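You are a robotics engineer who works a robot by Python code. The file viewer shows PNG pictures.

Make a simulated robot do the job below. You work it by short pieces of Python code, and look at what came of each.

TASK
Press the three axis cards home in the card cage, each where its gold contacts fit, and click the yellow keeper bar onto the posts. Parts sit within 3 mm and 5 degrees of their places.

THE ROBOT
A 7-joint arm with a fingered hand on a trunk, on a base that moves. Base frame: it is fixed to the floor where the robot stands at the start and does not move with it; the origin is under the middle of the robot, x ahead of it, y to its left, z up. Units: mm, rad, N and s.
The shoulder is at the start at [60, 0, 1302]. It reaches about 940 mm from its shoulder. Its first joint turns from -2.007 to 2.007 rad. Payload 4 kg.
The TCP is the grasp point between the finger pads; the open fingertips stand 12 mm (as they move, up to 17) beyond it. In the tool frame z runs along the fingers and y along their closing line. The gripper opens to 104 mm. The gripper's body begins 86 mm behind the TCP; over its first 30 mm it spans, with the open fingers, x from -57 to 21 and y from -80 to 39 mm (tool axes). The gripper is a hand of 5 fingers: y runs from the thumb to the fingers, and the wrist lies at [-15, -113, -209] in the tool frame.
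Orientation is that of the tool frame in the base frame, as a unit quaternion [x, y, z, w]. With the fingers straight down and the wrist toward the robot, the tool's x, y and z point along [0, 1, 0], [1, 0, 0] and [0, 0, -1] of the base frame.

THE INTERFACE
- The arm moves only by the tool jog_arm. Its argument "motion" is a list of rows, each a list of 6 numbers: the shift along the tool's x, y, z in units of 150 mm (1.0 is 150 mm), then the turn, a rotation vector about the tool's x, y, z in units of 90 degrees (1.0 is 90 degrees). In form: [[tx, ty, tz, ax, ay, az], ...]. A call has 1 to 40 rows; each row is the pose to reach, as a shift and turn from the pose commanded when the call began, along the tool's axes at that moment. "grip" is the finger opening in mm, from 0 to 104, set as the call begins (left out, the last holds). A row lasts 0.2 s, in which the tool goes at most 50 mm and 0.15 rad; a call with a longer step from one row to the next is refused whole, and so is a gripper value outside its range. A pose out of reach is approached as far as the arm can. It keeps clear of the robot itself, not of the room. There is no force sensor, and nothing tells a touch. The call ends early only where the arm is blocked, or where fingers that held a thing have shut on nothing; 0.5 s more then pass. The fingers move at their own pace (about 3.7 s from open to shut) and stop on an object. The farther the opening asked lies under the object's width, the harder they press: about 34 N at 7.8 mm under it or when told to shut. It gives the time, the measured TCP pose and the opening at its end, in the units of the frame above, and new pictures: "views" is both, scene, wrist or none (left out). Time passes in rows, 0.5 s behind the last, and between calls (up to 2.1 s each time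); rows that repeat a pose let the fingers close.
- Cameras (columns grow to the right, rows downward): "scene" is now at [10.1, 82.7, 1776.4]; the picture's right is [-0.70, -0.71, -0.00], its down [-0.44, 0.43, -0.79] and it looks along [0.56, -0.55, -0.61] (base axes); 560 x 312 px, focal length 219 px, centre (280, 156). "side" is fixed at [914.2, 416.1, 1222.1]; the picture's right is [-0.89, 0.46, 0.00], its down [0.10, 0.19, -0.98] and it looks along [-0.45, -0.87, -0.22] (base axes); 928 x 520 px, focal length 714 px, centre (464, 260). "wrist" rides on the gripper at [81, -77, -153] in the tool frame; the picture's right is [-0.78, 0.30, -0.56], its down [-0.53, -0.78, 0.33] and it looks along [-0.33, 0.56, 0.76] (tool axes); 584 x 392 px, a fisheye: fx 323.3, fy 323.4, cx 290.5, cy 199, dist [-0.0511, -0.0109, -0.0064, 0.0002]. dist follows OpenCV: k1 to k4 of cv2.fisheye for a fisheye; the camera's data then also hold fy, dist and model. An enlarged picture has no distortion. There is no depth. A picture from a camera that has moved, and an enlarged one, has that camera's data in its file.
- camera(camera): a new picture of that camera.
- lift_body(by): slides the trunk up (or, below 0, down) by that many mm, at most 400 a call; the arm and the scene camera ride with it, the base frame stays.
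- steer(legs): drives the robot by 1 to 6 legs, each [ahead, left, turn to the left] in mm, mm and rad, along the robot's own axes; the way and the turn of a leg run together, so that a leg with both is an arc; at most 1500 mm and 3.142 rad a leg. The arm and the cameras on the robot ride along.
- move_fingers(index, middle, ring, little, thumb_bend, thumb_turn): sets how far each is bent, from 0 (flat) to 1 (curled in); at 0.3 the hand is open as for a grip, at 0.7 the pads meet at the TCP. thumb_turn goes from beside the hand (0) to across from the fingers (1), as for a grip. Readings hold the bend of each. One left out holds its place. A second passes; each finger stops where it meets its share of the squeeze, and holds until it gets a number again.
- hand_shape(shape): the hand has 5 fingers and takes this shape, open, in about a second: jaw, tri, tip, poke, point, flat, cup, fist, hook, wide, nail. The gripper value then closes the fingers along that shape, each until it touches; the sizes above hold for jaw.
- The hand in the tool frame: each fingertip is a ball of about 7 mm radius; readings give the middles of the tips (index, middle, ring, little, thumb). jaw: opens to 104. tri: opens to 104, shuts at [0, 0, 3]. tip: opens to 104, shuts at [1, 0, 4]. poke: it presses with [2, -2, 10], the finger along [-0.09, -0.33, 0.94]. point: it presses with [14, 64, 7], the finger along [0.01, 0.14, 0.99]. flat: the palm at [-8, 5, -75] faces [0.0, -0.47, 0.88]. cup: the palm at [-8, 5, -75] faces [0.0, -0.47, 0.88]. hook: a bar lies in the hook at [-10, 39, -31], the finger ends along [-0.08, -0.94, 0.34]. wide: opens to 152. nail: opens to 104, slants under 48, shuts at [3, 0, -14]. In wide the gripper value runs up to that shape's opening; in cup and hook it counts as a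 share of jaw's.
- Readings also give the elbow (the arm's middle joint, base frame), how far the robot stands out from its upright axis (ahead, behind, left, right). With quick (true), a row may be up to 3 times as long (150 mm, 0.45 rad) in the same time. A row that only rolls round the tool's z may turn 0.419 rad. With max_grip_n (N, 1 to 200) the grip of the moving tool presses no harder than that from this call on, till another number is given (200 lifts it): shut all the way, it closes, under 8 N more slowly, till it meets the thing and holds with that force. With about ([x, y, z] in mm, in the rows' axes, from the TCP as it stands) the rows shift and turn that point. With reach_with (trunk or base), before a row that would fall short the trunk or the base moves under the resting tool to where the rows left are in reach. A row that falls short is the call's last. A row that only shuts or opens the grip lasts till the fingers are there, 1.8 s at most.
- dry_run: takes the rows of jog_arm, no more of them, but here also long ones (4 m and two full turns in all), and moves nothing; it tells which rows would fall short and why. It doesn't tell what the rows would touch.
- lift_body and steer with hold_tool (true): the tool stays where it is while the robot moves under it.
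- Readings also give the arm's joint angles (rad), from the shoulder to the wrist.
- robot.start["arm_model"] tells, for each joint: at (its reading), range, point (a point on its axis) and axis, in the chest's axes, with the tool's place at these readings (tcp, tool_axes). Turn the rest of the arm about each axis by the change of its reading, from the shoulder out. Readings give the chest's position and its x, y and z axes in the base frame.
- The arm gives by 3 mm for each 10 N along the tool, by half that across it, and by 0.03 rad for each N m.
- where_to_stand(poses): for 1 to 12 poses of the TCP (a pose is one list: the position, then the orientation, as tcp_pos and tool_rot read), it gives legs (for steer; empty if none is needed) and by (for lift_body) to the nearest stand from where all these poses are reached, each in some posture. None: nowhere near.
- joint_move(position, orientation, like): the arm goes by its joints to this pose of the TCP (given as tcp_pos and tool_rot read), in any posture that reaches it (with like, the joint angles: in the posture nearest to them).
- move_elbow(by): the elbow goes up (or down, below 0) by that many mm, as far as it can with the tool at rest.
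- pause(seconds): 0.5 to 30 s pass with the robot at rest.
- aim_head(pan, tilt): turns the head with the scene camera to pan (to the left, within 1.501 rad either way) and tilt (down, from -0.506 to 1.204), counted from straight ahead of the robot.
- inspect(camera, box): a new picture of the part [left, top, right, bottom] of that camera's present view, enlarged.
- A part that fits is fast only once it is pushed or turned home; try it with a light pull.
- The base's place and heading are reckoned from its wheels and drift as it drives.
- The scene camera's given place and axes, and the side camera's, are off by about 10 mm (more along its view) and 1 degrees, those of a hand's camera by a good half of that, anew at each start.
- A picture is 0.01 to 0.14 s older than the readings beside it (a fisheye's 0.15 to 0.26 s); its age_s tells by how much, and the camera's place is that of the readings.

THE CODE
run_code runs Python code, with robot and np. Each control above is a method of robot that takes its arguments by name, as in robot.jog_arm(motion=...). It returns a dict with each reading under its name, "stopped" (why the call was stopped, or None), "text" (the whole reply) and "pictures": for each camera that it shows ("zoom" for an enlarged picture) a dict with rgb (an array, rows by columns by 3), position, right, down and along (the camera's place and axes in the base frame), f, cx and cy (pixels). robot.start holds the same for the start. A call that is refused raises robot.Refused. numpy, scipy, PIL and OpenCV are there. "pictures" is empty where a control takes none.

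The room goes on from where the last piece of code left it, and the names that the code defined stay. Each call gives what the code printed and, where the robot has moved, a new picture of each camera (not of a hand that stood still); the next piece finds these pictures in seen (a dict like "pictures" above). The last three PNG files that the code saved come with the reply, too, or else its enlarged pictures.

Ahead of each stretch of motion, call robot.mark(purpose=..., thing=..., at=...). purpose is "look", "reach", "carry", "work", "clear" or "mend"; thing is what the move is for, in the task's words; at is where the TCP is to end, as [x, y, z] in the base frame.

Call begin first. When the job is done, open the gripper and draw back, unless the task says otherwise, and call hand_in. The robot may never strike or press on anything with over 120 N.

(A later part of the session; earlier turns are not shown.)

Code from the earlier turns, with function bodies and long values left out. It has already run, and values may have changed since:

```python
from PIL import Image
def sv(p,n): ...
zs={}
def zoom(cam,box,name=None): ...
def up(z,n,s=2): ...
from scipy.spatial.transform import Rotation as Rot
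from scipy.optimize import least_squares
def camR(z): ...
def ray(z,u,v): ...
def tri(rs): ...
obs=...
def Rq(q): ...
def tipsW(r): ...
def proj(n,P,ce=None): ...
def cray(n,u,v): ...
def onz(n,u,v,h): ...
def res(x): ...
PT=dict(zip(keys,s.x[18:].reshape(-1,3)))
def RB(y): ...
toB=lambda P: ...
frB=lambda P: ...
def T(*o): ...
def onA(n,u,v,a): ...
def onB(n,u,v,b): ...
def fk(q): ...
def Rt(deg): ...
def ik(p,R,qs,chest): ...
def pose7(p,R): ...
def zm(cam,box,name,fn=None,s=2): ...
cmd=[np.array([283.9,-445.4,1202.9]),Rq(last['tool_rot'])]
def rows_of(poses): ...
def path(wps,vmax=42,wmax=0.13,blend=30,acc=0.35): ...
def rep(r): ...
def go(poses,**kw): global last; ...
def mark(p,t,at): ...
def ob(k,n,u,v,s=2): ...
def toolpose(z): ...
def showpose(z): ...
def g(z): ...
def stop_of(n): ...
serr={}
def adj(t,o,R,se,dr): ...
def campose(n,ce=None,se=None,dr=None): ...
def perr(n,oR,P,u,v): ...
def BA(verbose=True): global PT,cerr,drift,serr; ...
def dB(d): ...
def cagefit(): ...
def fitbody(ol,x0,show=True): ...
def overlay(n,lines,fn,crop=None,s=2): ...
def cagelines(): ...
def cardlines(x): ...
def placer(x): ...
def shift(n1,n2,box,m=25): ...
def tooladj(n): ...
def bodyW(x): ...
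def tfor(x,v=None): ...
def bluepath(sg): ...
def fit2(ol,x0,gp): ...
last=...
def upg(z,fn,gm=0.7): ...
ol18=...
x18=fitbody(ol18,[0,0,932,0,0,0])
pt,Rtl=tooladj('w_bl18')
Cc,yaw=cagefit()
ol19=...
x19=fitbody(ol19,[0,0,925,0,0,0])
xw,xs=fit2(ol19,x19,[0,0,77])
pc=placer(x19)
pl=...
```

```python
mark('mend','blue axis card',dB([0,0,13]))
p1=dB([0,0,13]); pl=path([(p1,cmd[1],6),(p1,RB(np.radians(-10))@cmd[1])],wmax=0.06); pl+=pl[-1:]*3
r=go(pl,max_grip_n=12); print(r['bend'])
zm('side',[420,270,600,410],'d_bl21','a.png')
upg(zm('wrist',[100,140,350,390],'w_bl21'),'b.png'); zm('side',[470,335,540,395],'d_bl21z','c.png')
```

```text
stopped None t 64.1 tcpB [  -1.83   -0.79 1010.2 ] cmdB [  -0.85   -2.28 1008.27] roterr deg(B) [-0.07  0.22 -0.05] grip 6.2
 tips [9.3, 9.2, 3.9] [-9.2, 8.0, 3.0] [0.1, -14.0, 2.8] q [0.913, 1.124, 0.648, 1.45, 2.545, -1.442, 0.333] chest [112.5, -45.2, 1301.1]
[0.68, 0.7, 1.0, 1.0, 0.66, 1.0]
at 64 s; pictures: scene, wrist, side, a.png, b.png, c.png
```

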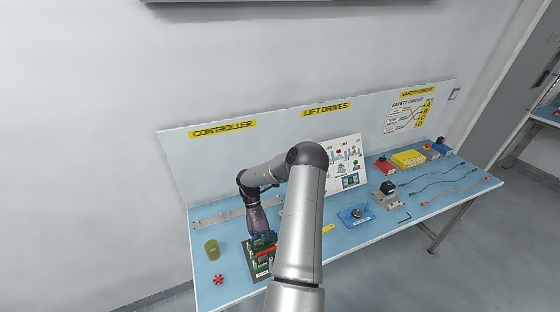

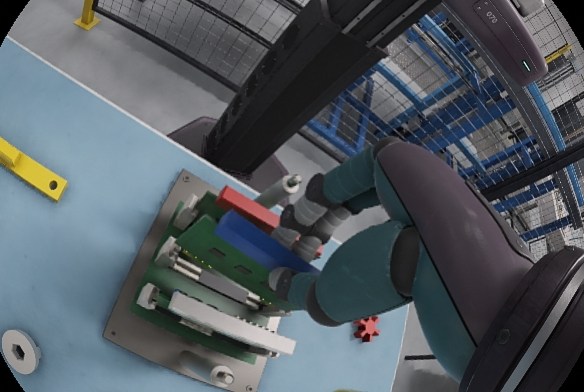

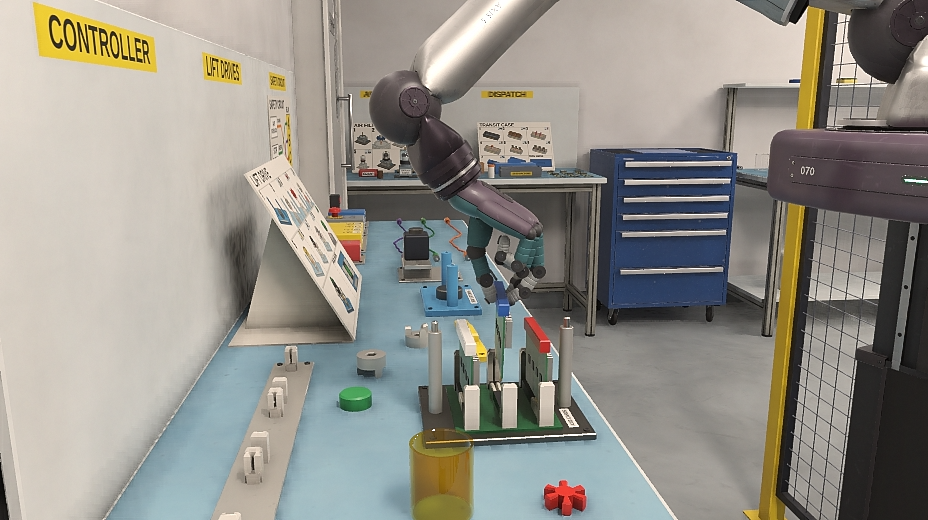

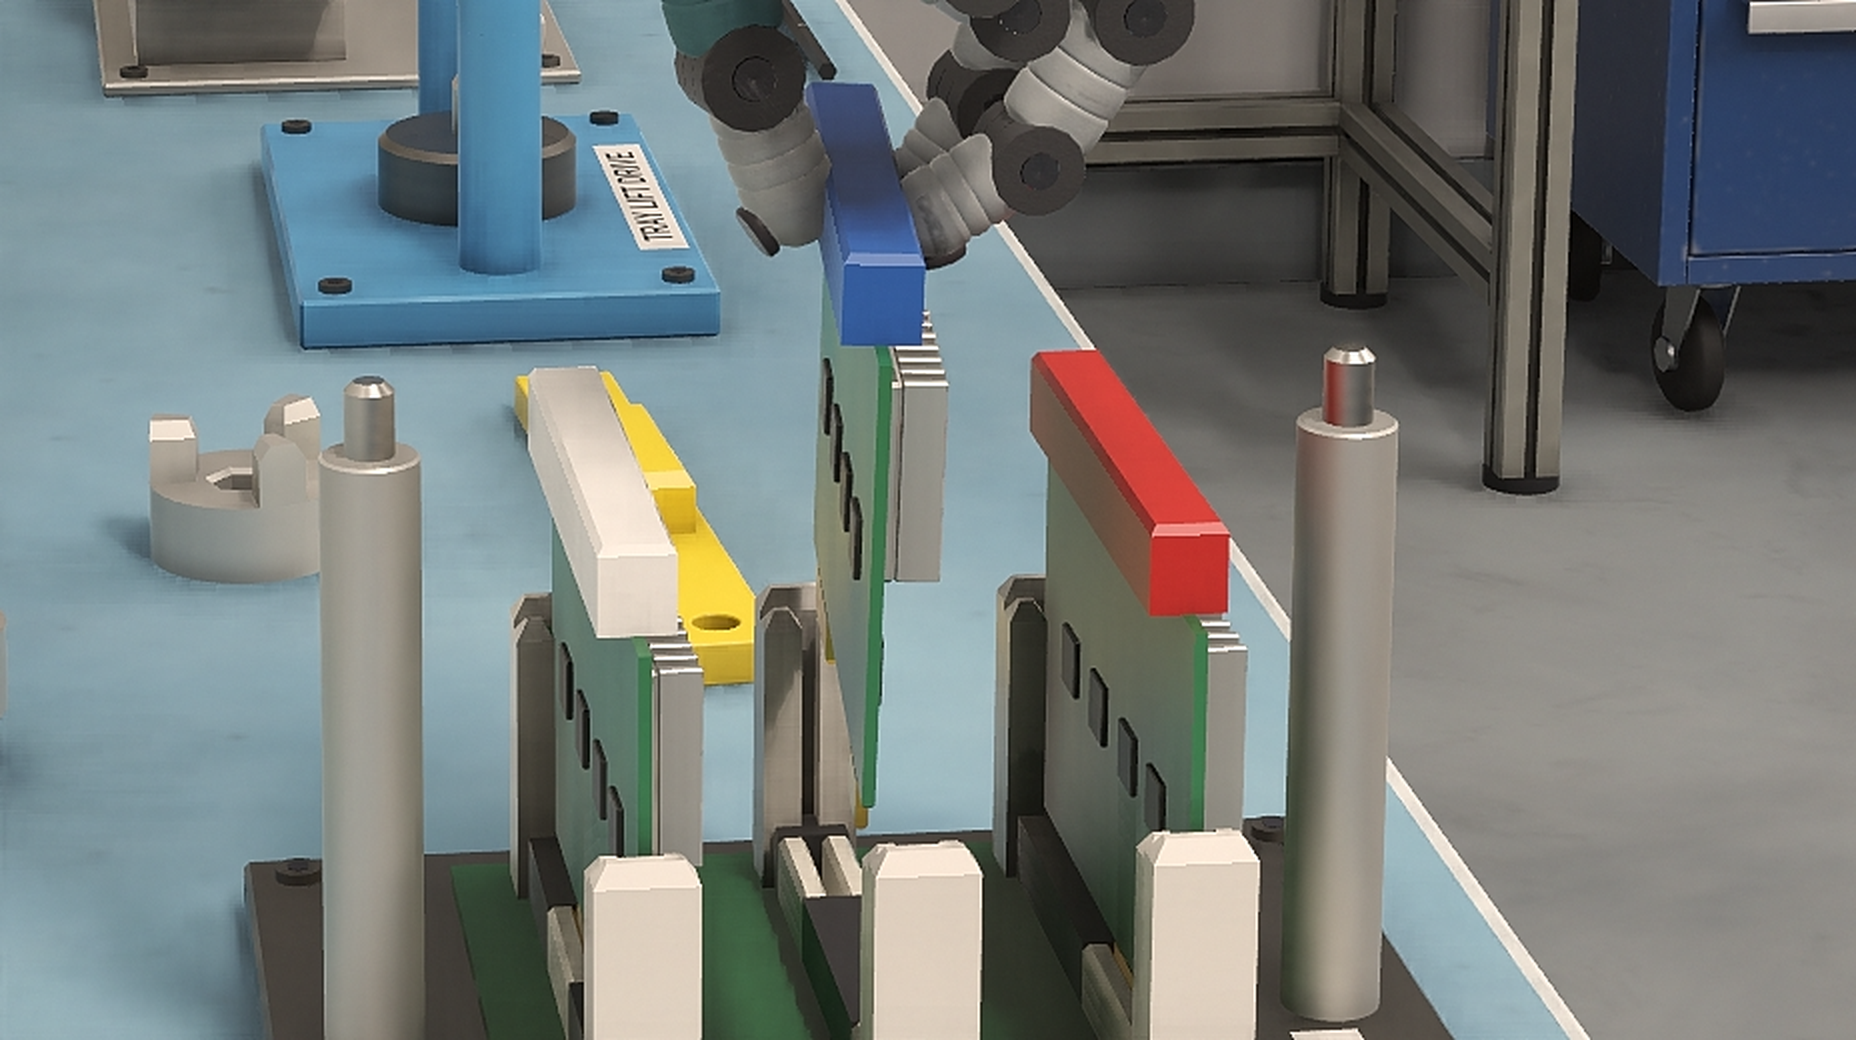

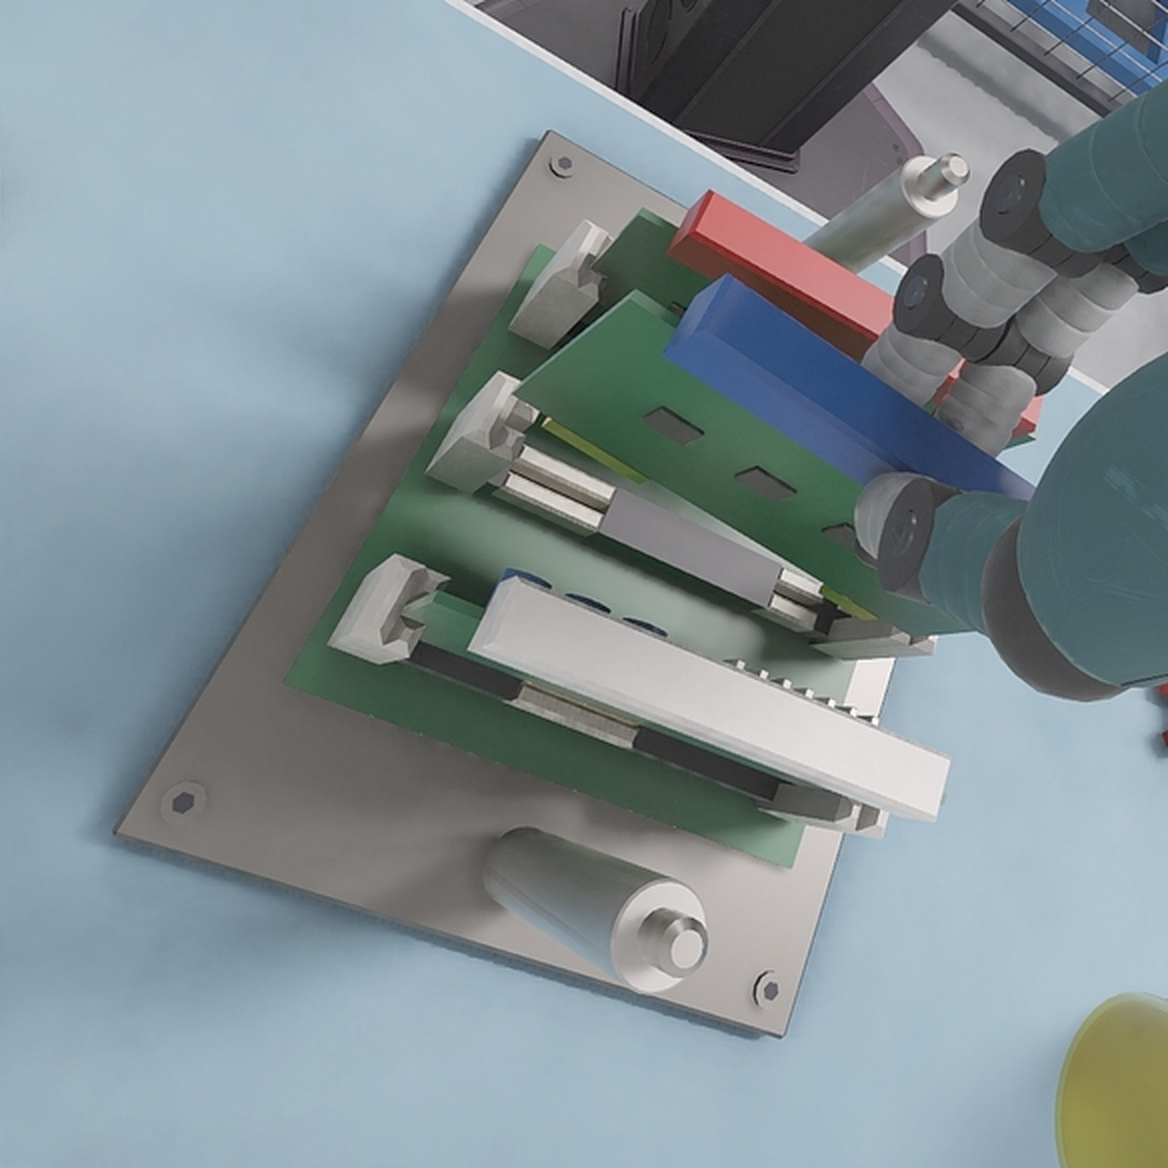

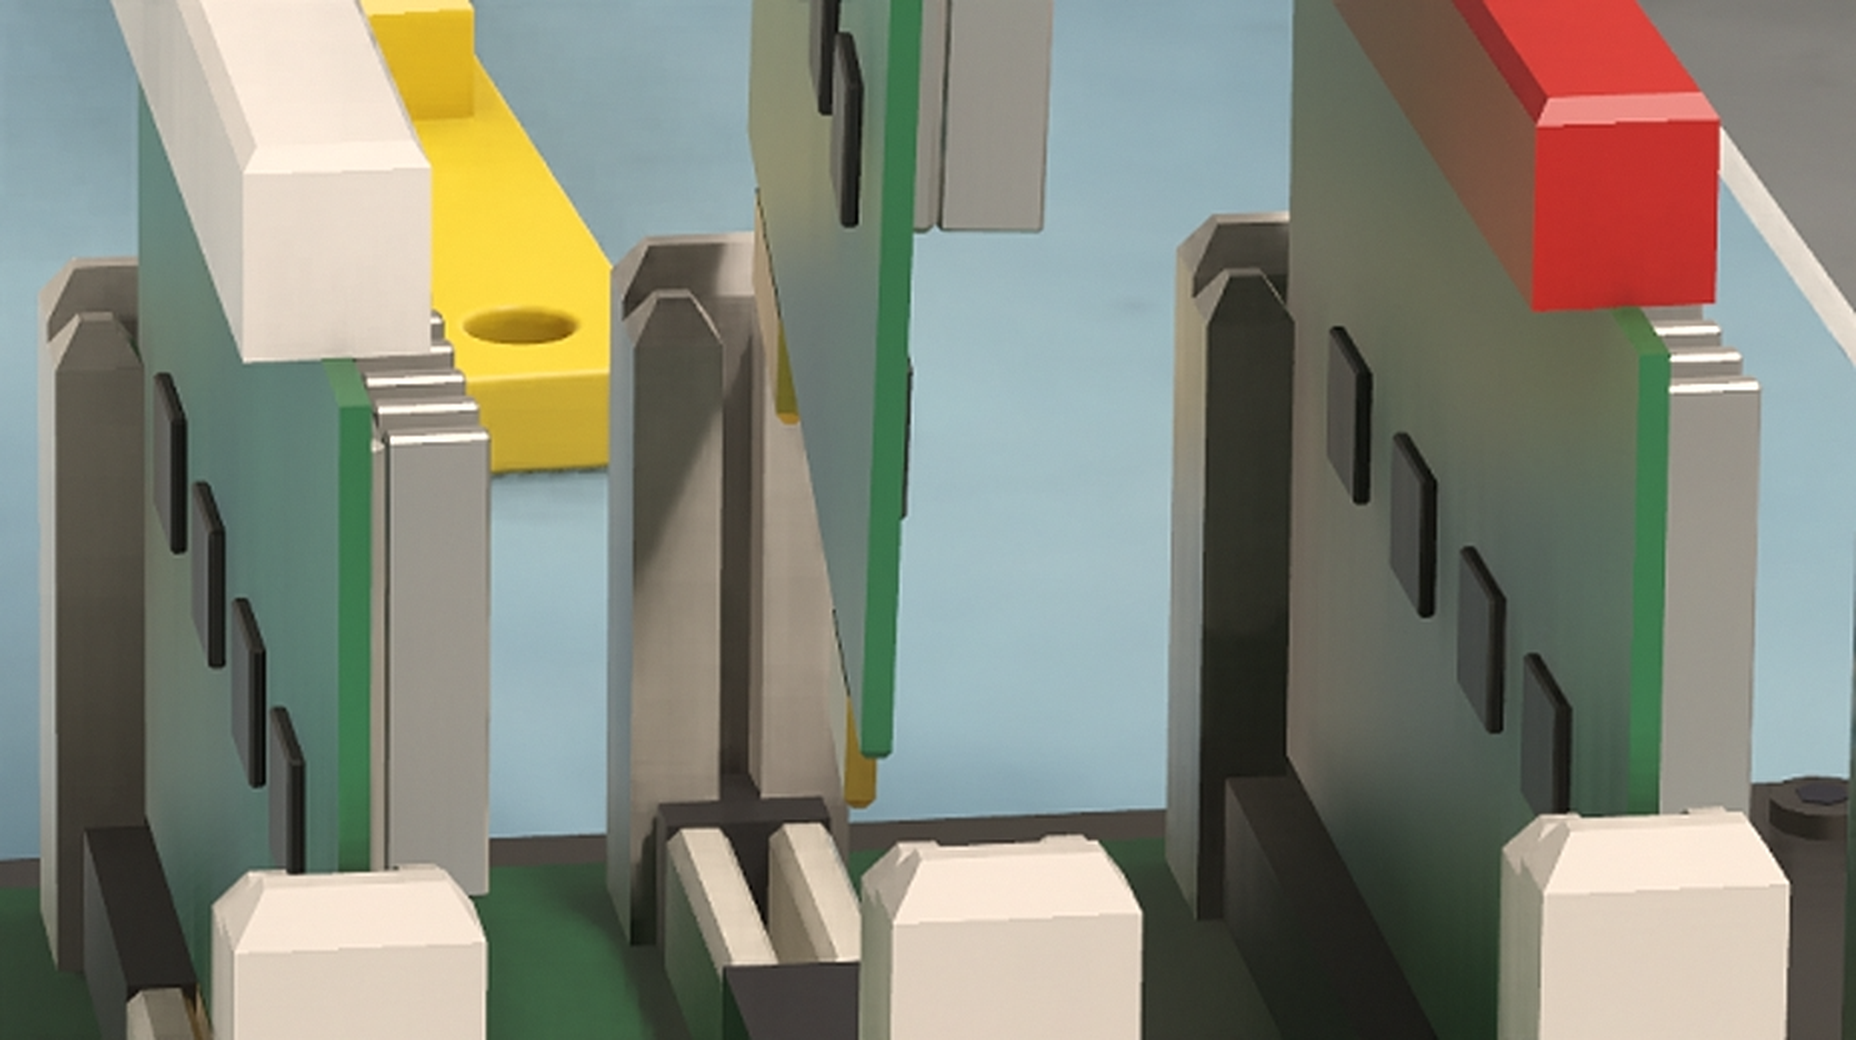

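```python
def pnp(n,pts):
    """fix this stop's wrist camera pose on the known points"""
    t=stop_of(n)
    def res(e):
        se=dict(serr); se[t]=e
        return np.concatenate([perr(m,campose(m,None,se),PT[k],u/2,v/2)/0.25 for m,k,u,v in [(p if len(p)==4 else (n,)+p) for p in pts]]+[e/[1,1,1,.0015,.0015,.0015]])
    s=least_squares(res,np.zeros(6),x_scale=[1,1,1,.002,.002,.002]); serr[t]=s.x
    pt,Rtl=tooladj(n); print('pnp',s.x*[1,1,1,57.3,57.3,57.3],np.linalg.norm(s.fun[:-6].reshape(-1,3),axis=1)*.25,'actual-cmd',toB(pt)-toB(cmd[0]))
pnp('w_bl21',[('cNR',565,163),('pN',954,166),('cFR',183,802),('pF',686,948),('cFL',771,990)])
ol=[('w_bl21',637,288,(-1,-55,70)),('w_bl21',514,394,(1,-55,0.6)),('w_bl21',911,637,(1,55,0.6)),('w_bl21',663,354,(6,-46,70)),
('d_bl21',878,365,(1,55,70)),('d_bl21',892,365,(-1,55,70)),('d_bl21',841,345,(6,46,70)),('d_bl21',921,346,(-6,46,70)),('d_bl21',872,85,(-5,-45,84)),('d_bl21',813,84,(5,-45,84)),('d_bl21z',749,130,(1,-55,0.6)),('d_bl21z',859,752,(1,55,0.6)),('d_bl21z',891,752,(-1,55,0.6))]
x21=fitbody(ol,[0,0,930,0,0,0]); xw,xs=fit2(ol,x21,[0,0,77])
pc=placer(x21)
if abs(xw[5]-xs[5])<1:
    mark('carry','blue axis card',pc([0,0,882.5])[0])
    pl=path([pc([0,0,929],2),pc([0,0,925],3)],wmax=0.04); pl+=pl[-1:]
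    r=go(pl)
    zm('side',[420,270,600,410],'d_bl22','a.png')
    upg(zm('wrist',[100,140,350,390],'w_bl22'),'b.png'); zm('side',[470,335,540,395],'d_bl22z','c.png')
```

```text
pnp [ 0.4   0.15 -0.17 -0.04 -0.01 -0.06] [0.27 0.4  0.1  0.16 0.07] actual-cmd [-0.97  2.15  1.01]
pose (bench) [  2.41  -2.97 928.6   -2.25  -1.22  -5.16] res [0.17 0.36 0.75 0.29 0.18 0.18 0.1  0.11 0.29 0.37 0.11 0.15 0.17]
wrist [  2.38  -3.19 928.69  -2.6   -1.18  -4.96] 
side  [  2.51  -2.55 928.66  -2.12  -1.26  -5.19] 
res [0.08 0.53 0.4  0.01 0.1  0.08 0.12 0.06 0.23 0.28 0.29 0.12 0.17 0.08]
stopped None t 65.8 tcpB [  -1.12   -0.42 1006.5 ] cmdB [  -1.48   -2.66 1004.68] roterr deg(B) [ 0.1  -0.01 -0.07] grip 6.5
 tips [9.3, 9.2, 3.9] [-9.2, 8.0, 3.0] [0.1, -14.0, 2.8] q [0.916, 1.14, 0.656, 1.443, 2.517, -1.461, 0.25] chest [112.5, -45.2, 1301.1]
at 66 s; pictures: scene, wrist, side, a.png, b.png, c.png
```

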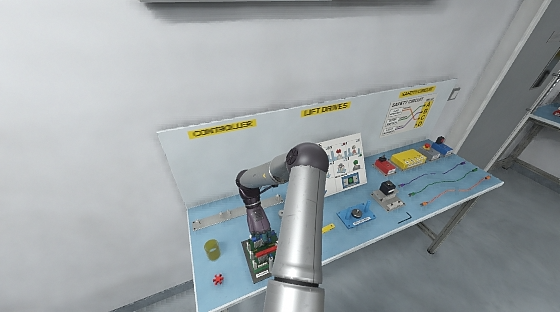

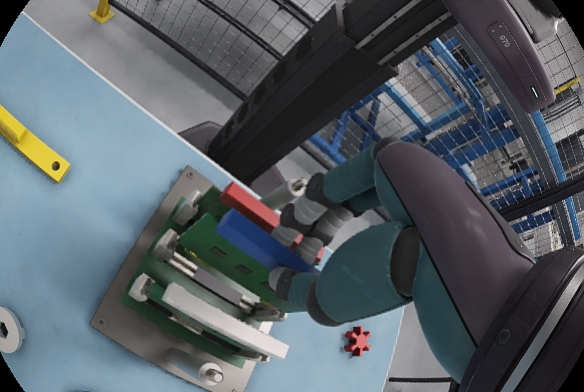

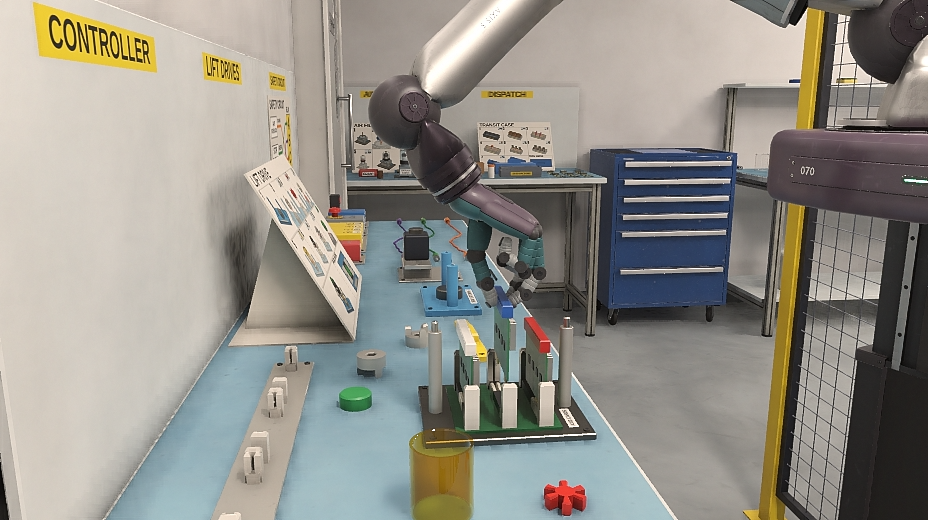

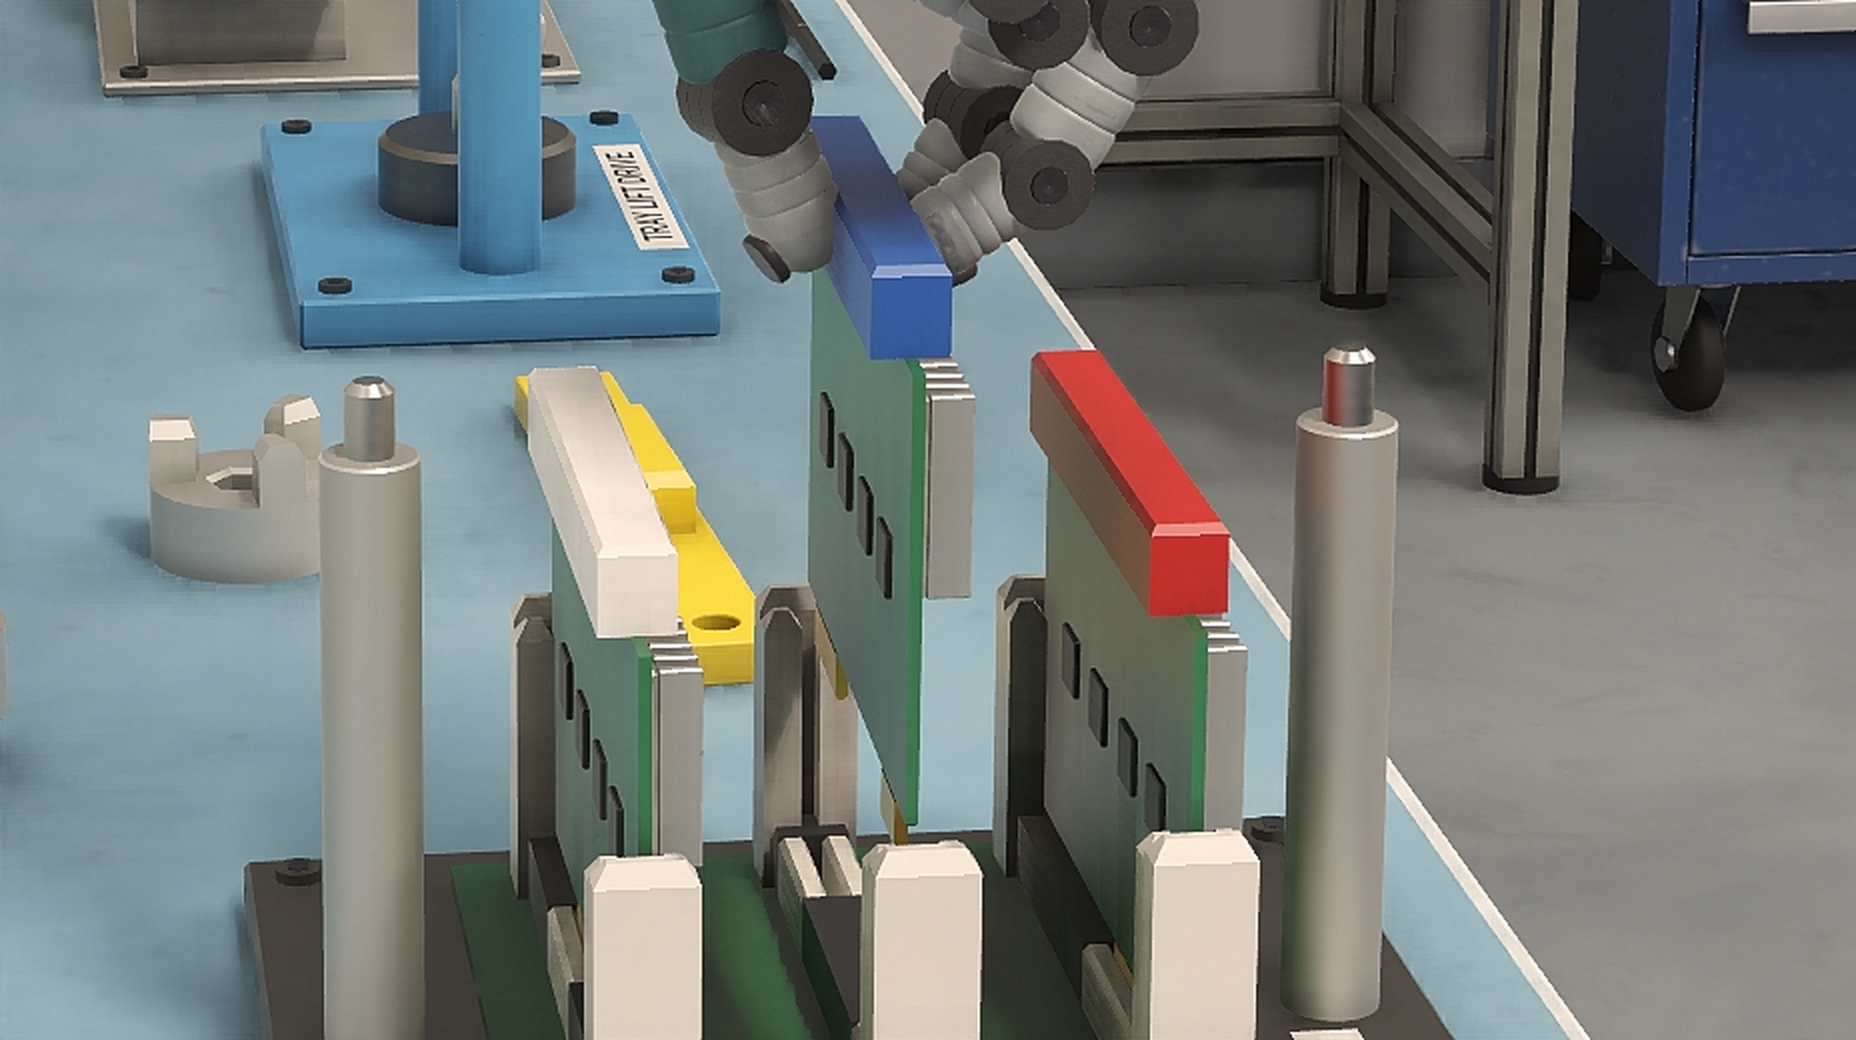

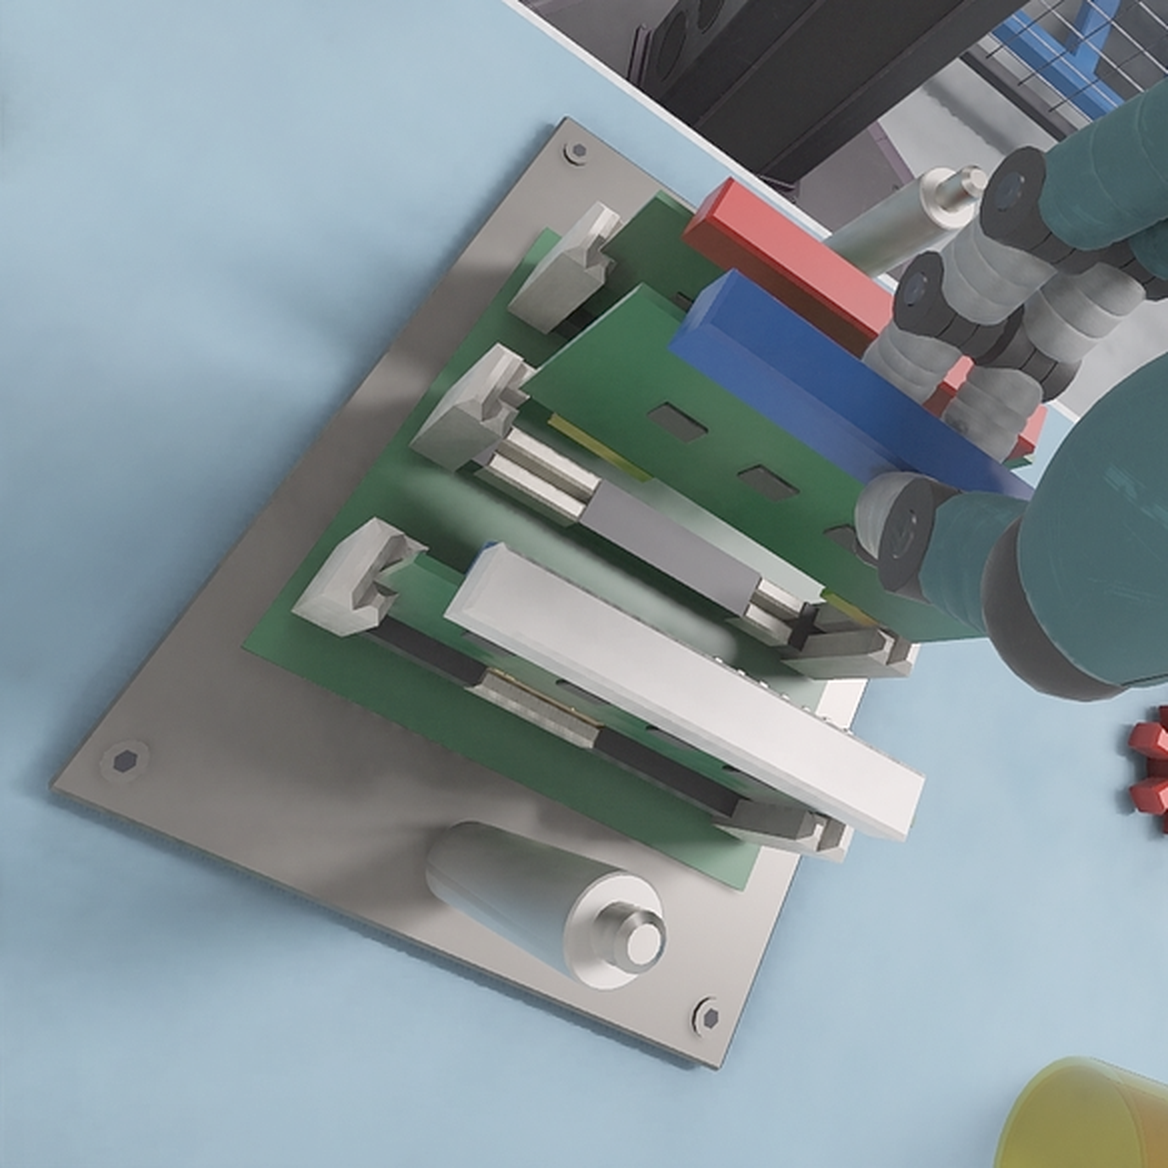

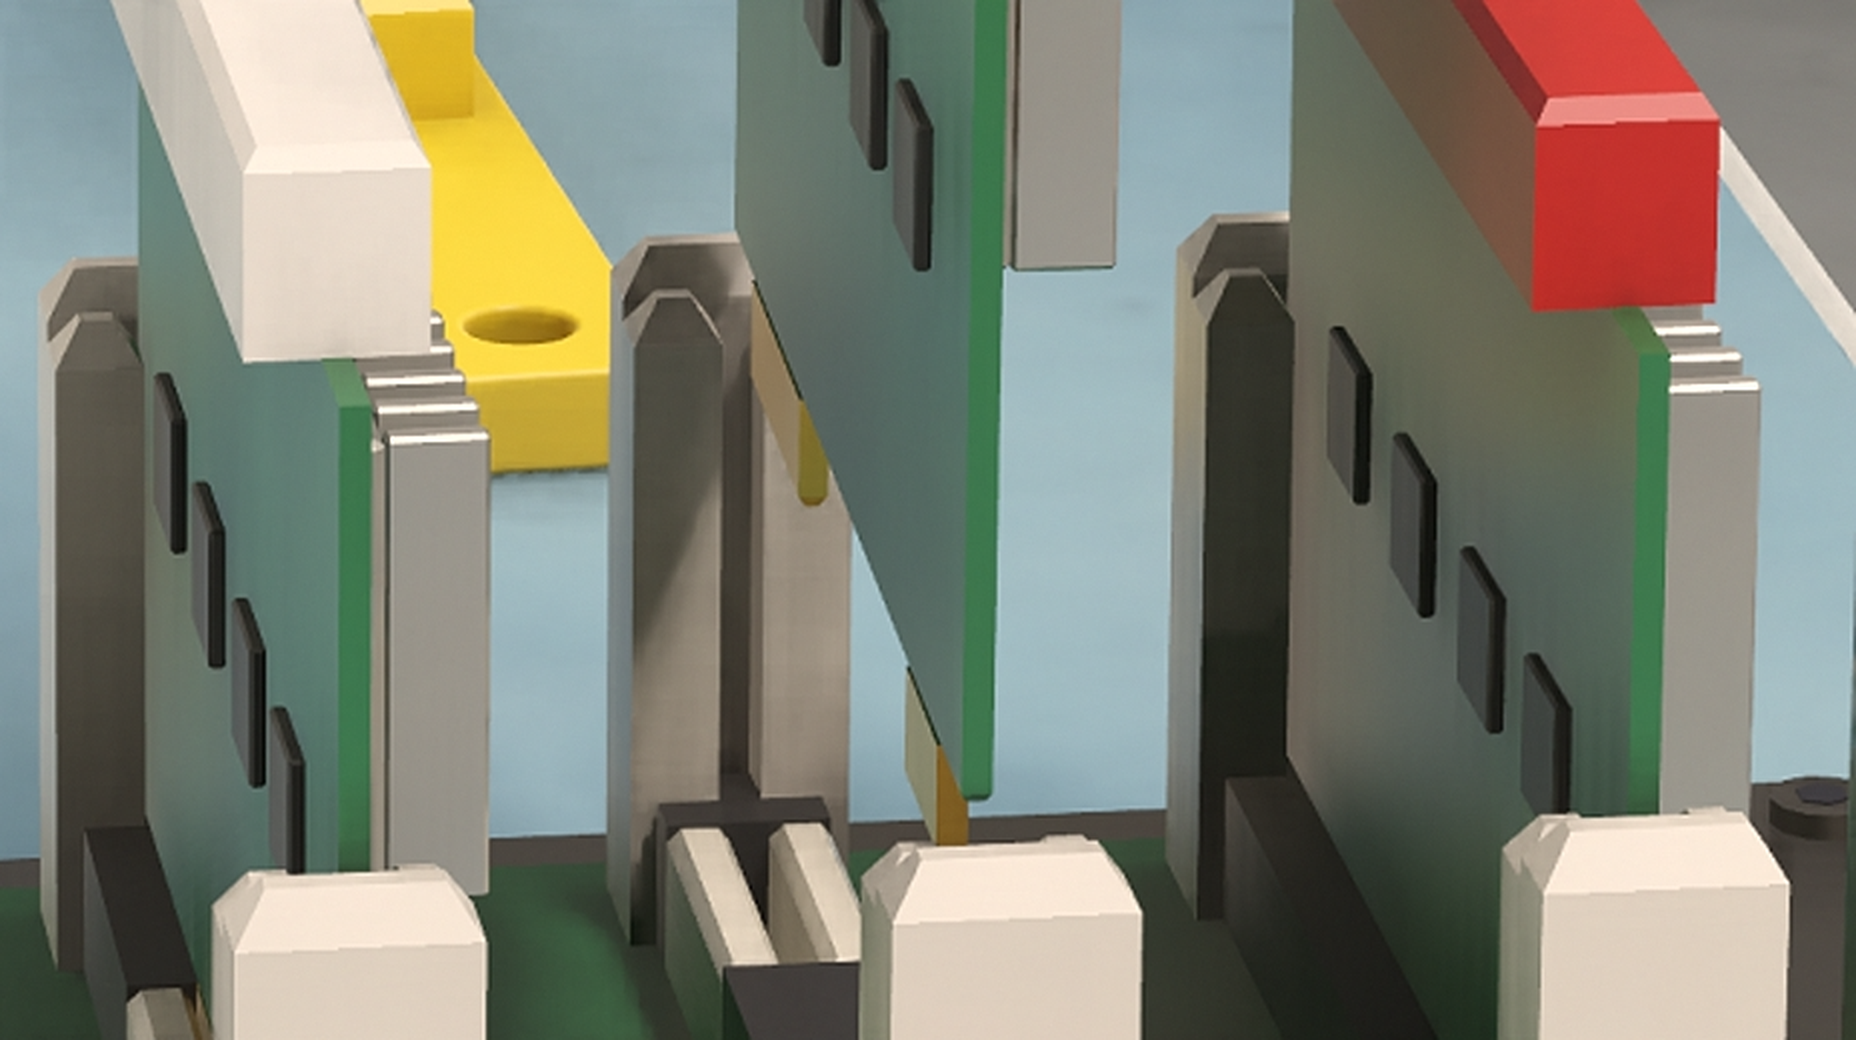

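```python
pnp('w_bl22',[('cNR',579,150),('pN',976,179),('cFR',125,760),('pF',643,944),('cFL',711,1017)])
ol=[('w_bl22',642,283,(-1,-55,70)),('w_bl22',519,390,(1,-55,0.6)),('w_bl22',910,643,(1,55,0.6)),('w_bl22',669,348,(6,-46,70)),
('d_bl22',911,376,(1,55,70)),('d_bl22',925,376,(-1,55,70)),('d_bl22',870,359,(6,46,70)),('d_bl22',950,357,(-6,46,70)),('d_bl22',857,117,(-5,-45,84)),('d_bl22z',735,226,(1,-55,0.6)),('d_bl22z',961,795,(1,55,0.6)),('d_bl22z',993,794,(-1,55,0.6))]
x22=fitbody(ol,[0,0,925,0,0,0]); xw,xs=fit2(ol,x22,[0,0,77])
pc=placer(x22)
if abs(xw[5]-xs[5])<0.7 and np.abs(x22-[0,0,925,0,0,0]).max()<2.3:
    r=go([pc([0,0,z]) for z in (924.3,922.5,920,917.5,915.5)])
    zm('side',[420,280,600,420],'d_bl23','a.png')
    upg(zm('wrist',[100,140,350,390],'w_bl23'),'b.png')
```

```text
pnp [ 0.99  1.39 -0.57  0.01 -0.09 -0.07] [0.21 0.2  0.02 0.24 0.17] actual-cmd [-1.07  2.94  1.22]
pose (bench) [  0.37   1.48 925.13   0.1   -0.19  -1.32] res [0.06 0.44 0.68 0.49 0.17 0.09 0.12 0.09 0.5  0.04 0.15 0.18]
wrist [  0.47   1.29 925.17  -0.17  -0.2   -1.38] 
side  [  0.41   1.84 925.17   0.23  -0.15  -1.27] 
res [0.22 0.59 0.42 0.35 0.15 0.11 0.11 0.02 0.35 0.2  0.13 0.13 0.06]
stopped None t 67.2 tcpB [ -2.26  -1.92 996.  ] cmdB [ -1.49  -4.04 995.06] roterr deg(B) [ 0.2  -0.21  0.  ] grip 6.5
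 tips [9.3, 9.2, 3.9] [-9.2, 8.0, 3.0] [0.1, -14.0, 2.8] q [0.909, 1.159, 0.649, 1.438, 2.498, -1.452, 0.232] chest [112.5, -45.2, 1301.1]
at 67 s; pictures: scene, wrist, side, a.png, b.png
```

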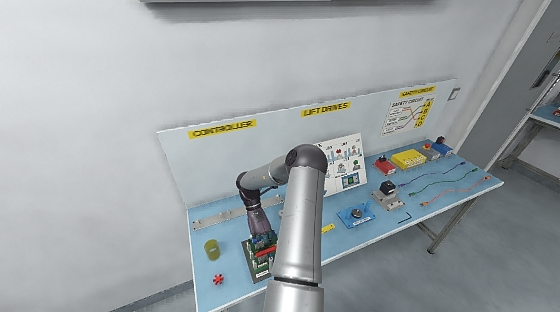

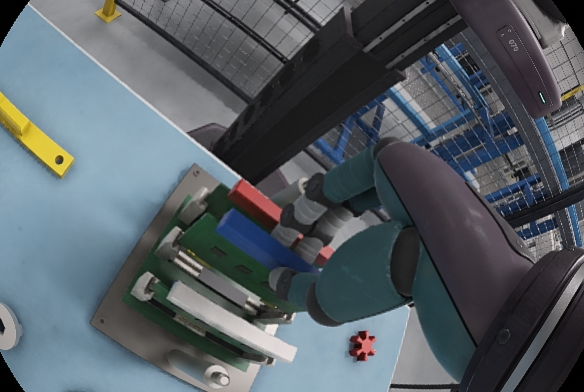

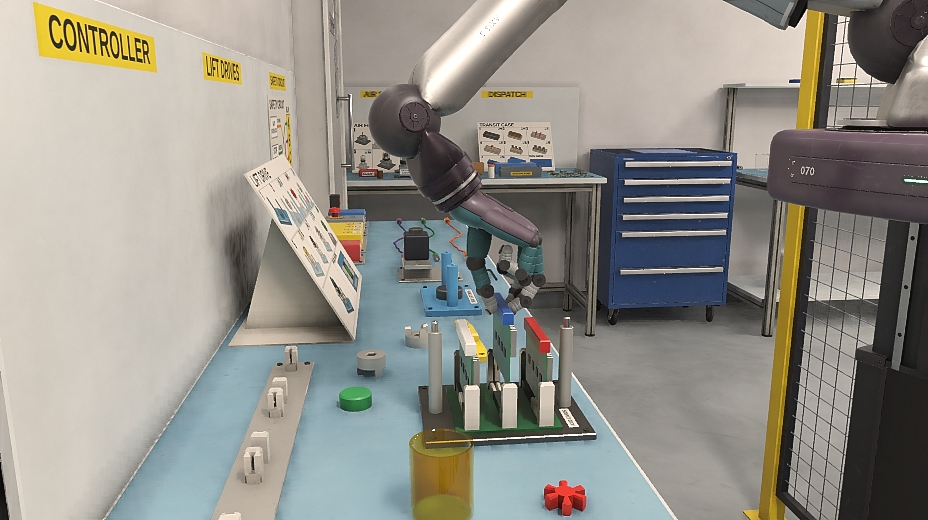

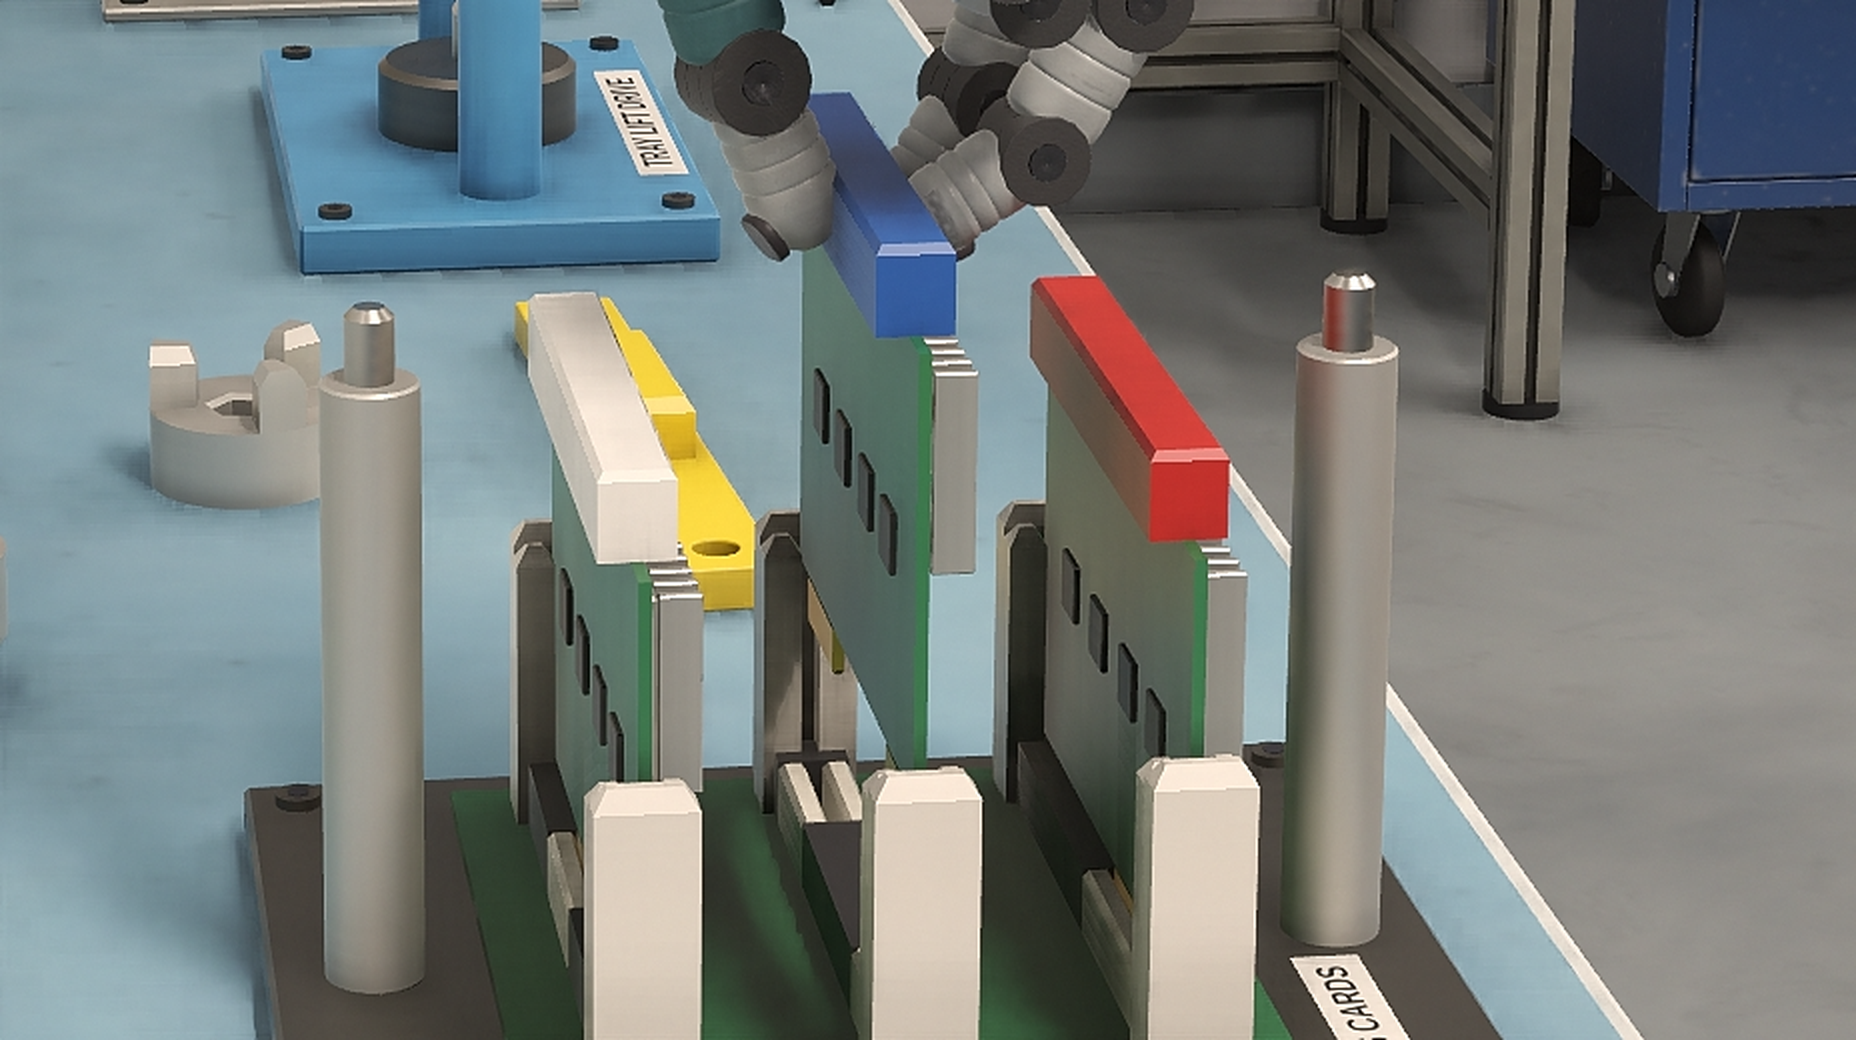

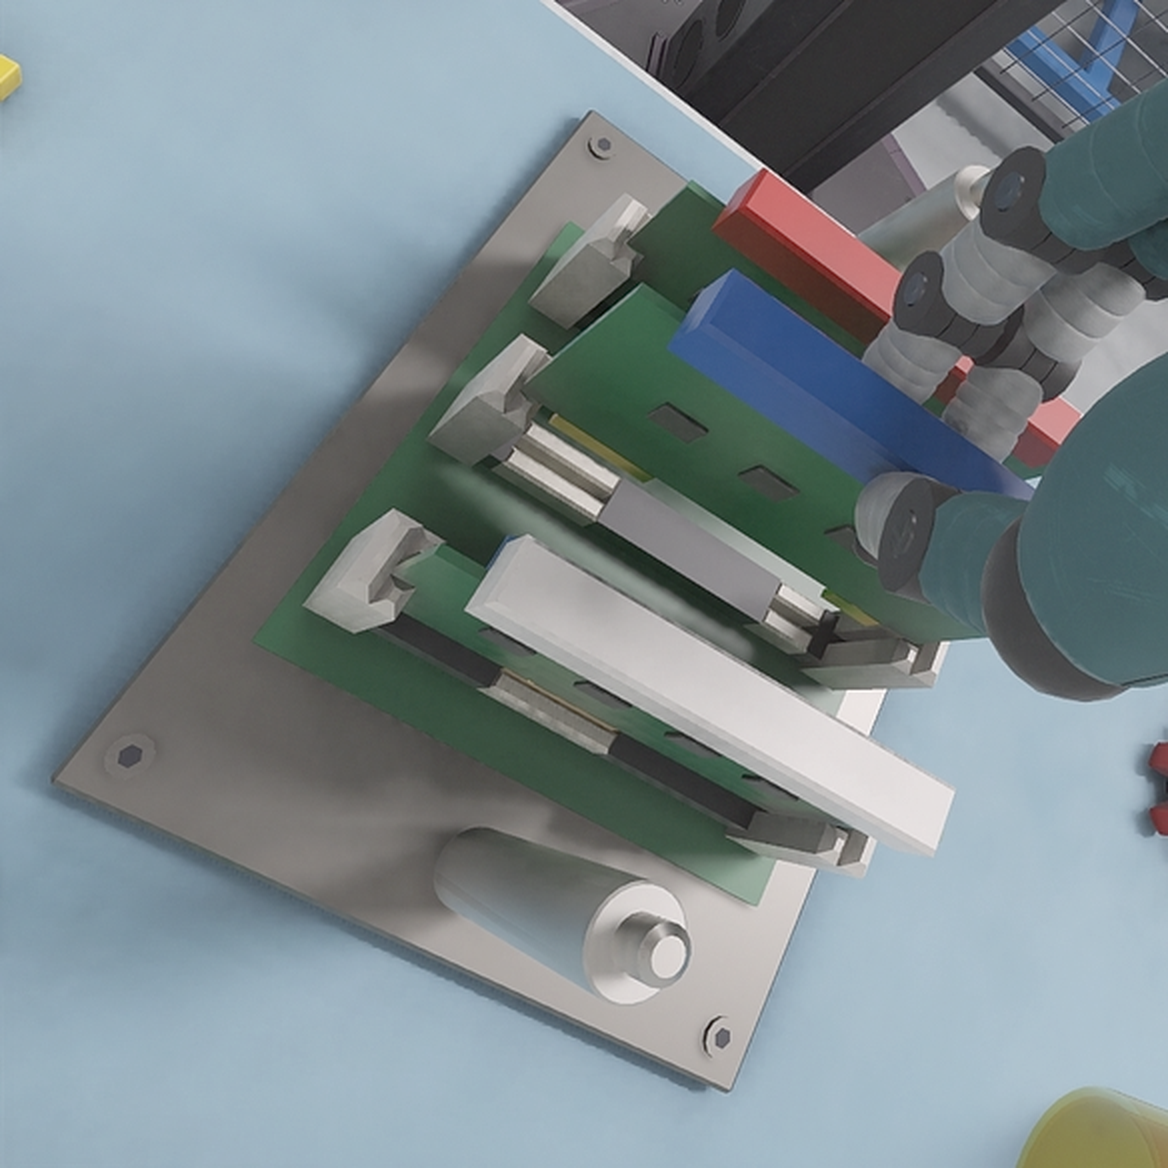

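```python
mark('work','blue axis card',pc([0,0,882.5])[0])
r=go(path([pc([0,0,893],7),pc([0,0,877],4)]),max_grip_n=24)
zm('side',[400,310,560,430],'d_bl24','a.png')
upg(zm('wrist',[100,140,350,390],'w_bl24'),'b.png'); showpose(zs['w_bl24'])
zm('side',[470,365,530,420],'d_bl24z','c.png')
```

```text
stopped None t 69.2 tcpB [ -1.76  -1.83 963.3 ] cmdB [ -1.49  -4.04 956.56] roterr deg(B) [ 0.23 -0.36  0.  ] grip 4.8
 tips [7.7, 7.4, 4.0] [-8.4, 6.8, 2.7] [0.3, -13.3, 3.2] q [0.892, 1.23, 0.625, 1.407, 2.471, -1.408, 0.237] chest [112.1, -44.7, 1301.4]
tool [ -3.15  -2.28 962.73] rot vs cmd [ 0.04 -0.34  0.01]
at 69 s; pictures: scene, wrist, side, a.png, b.png, c.png
```

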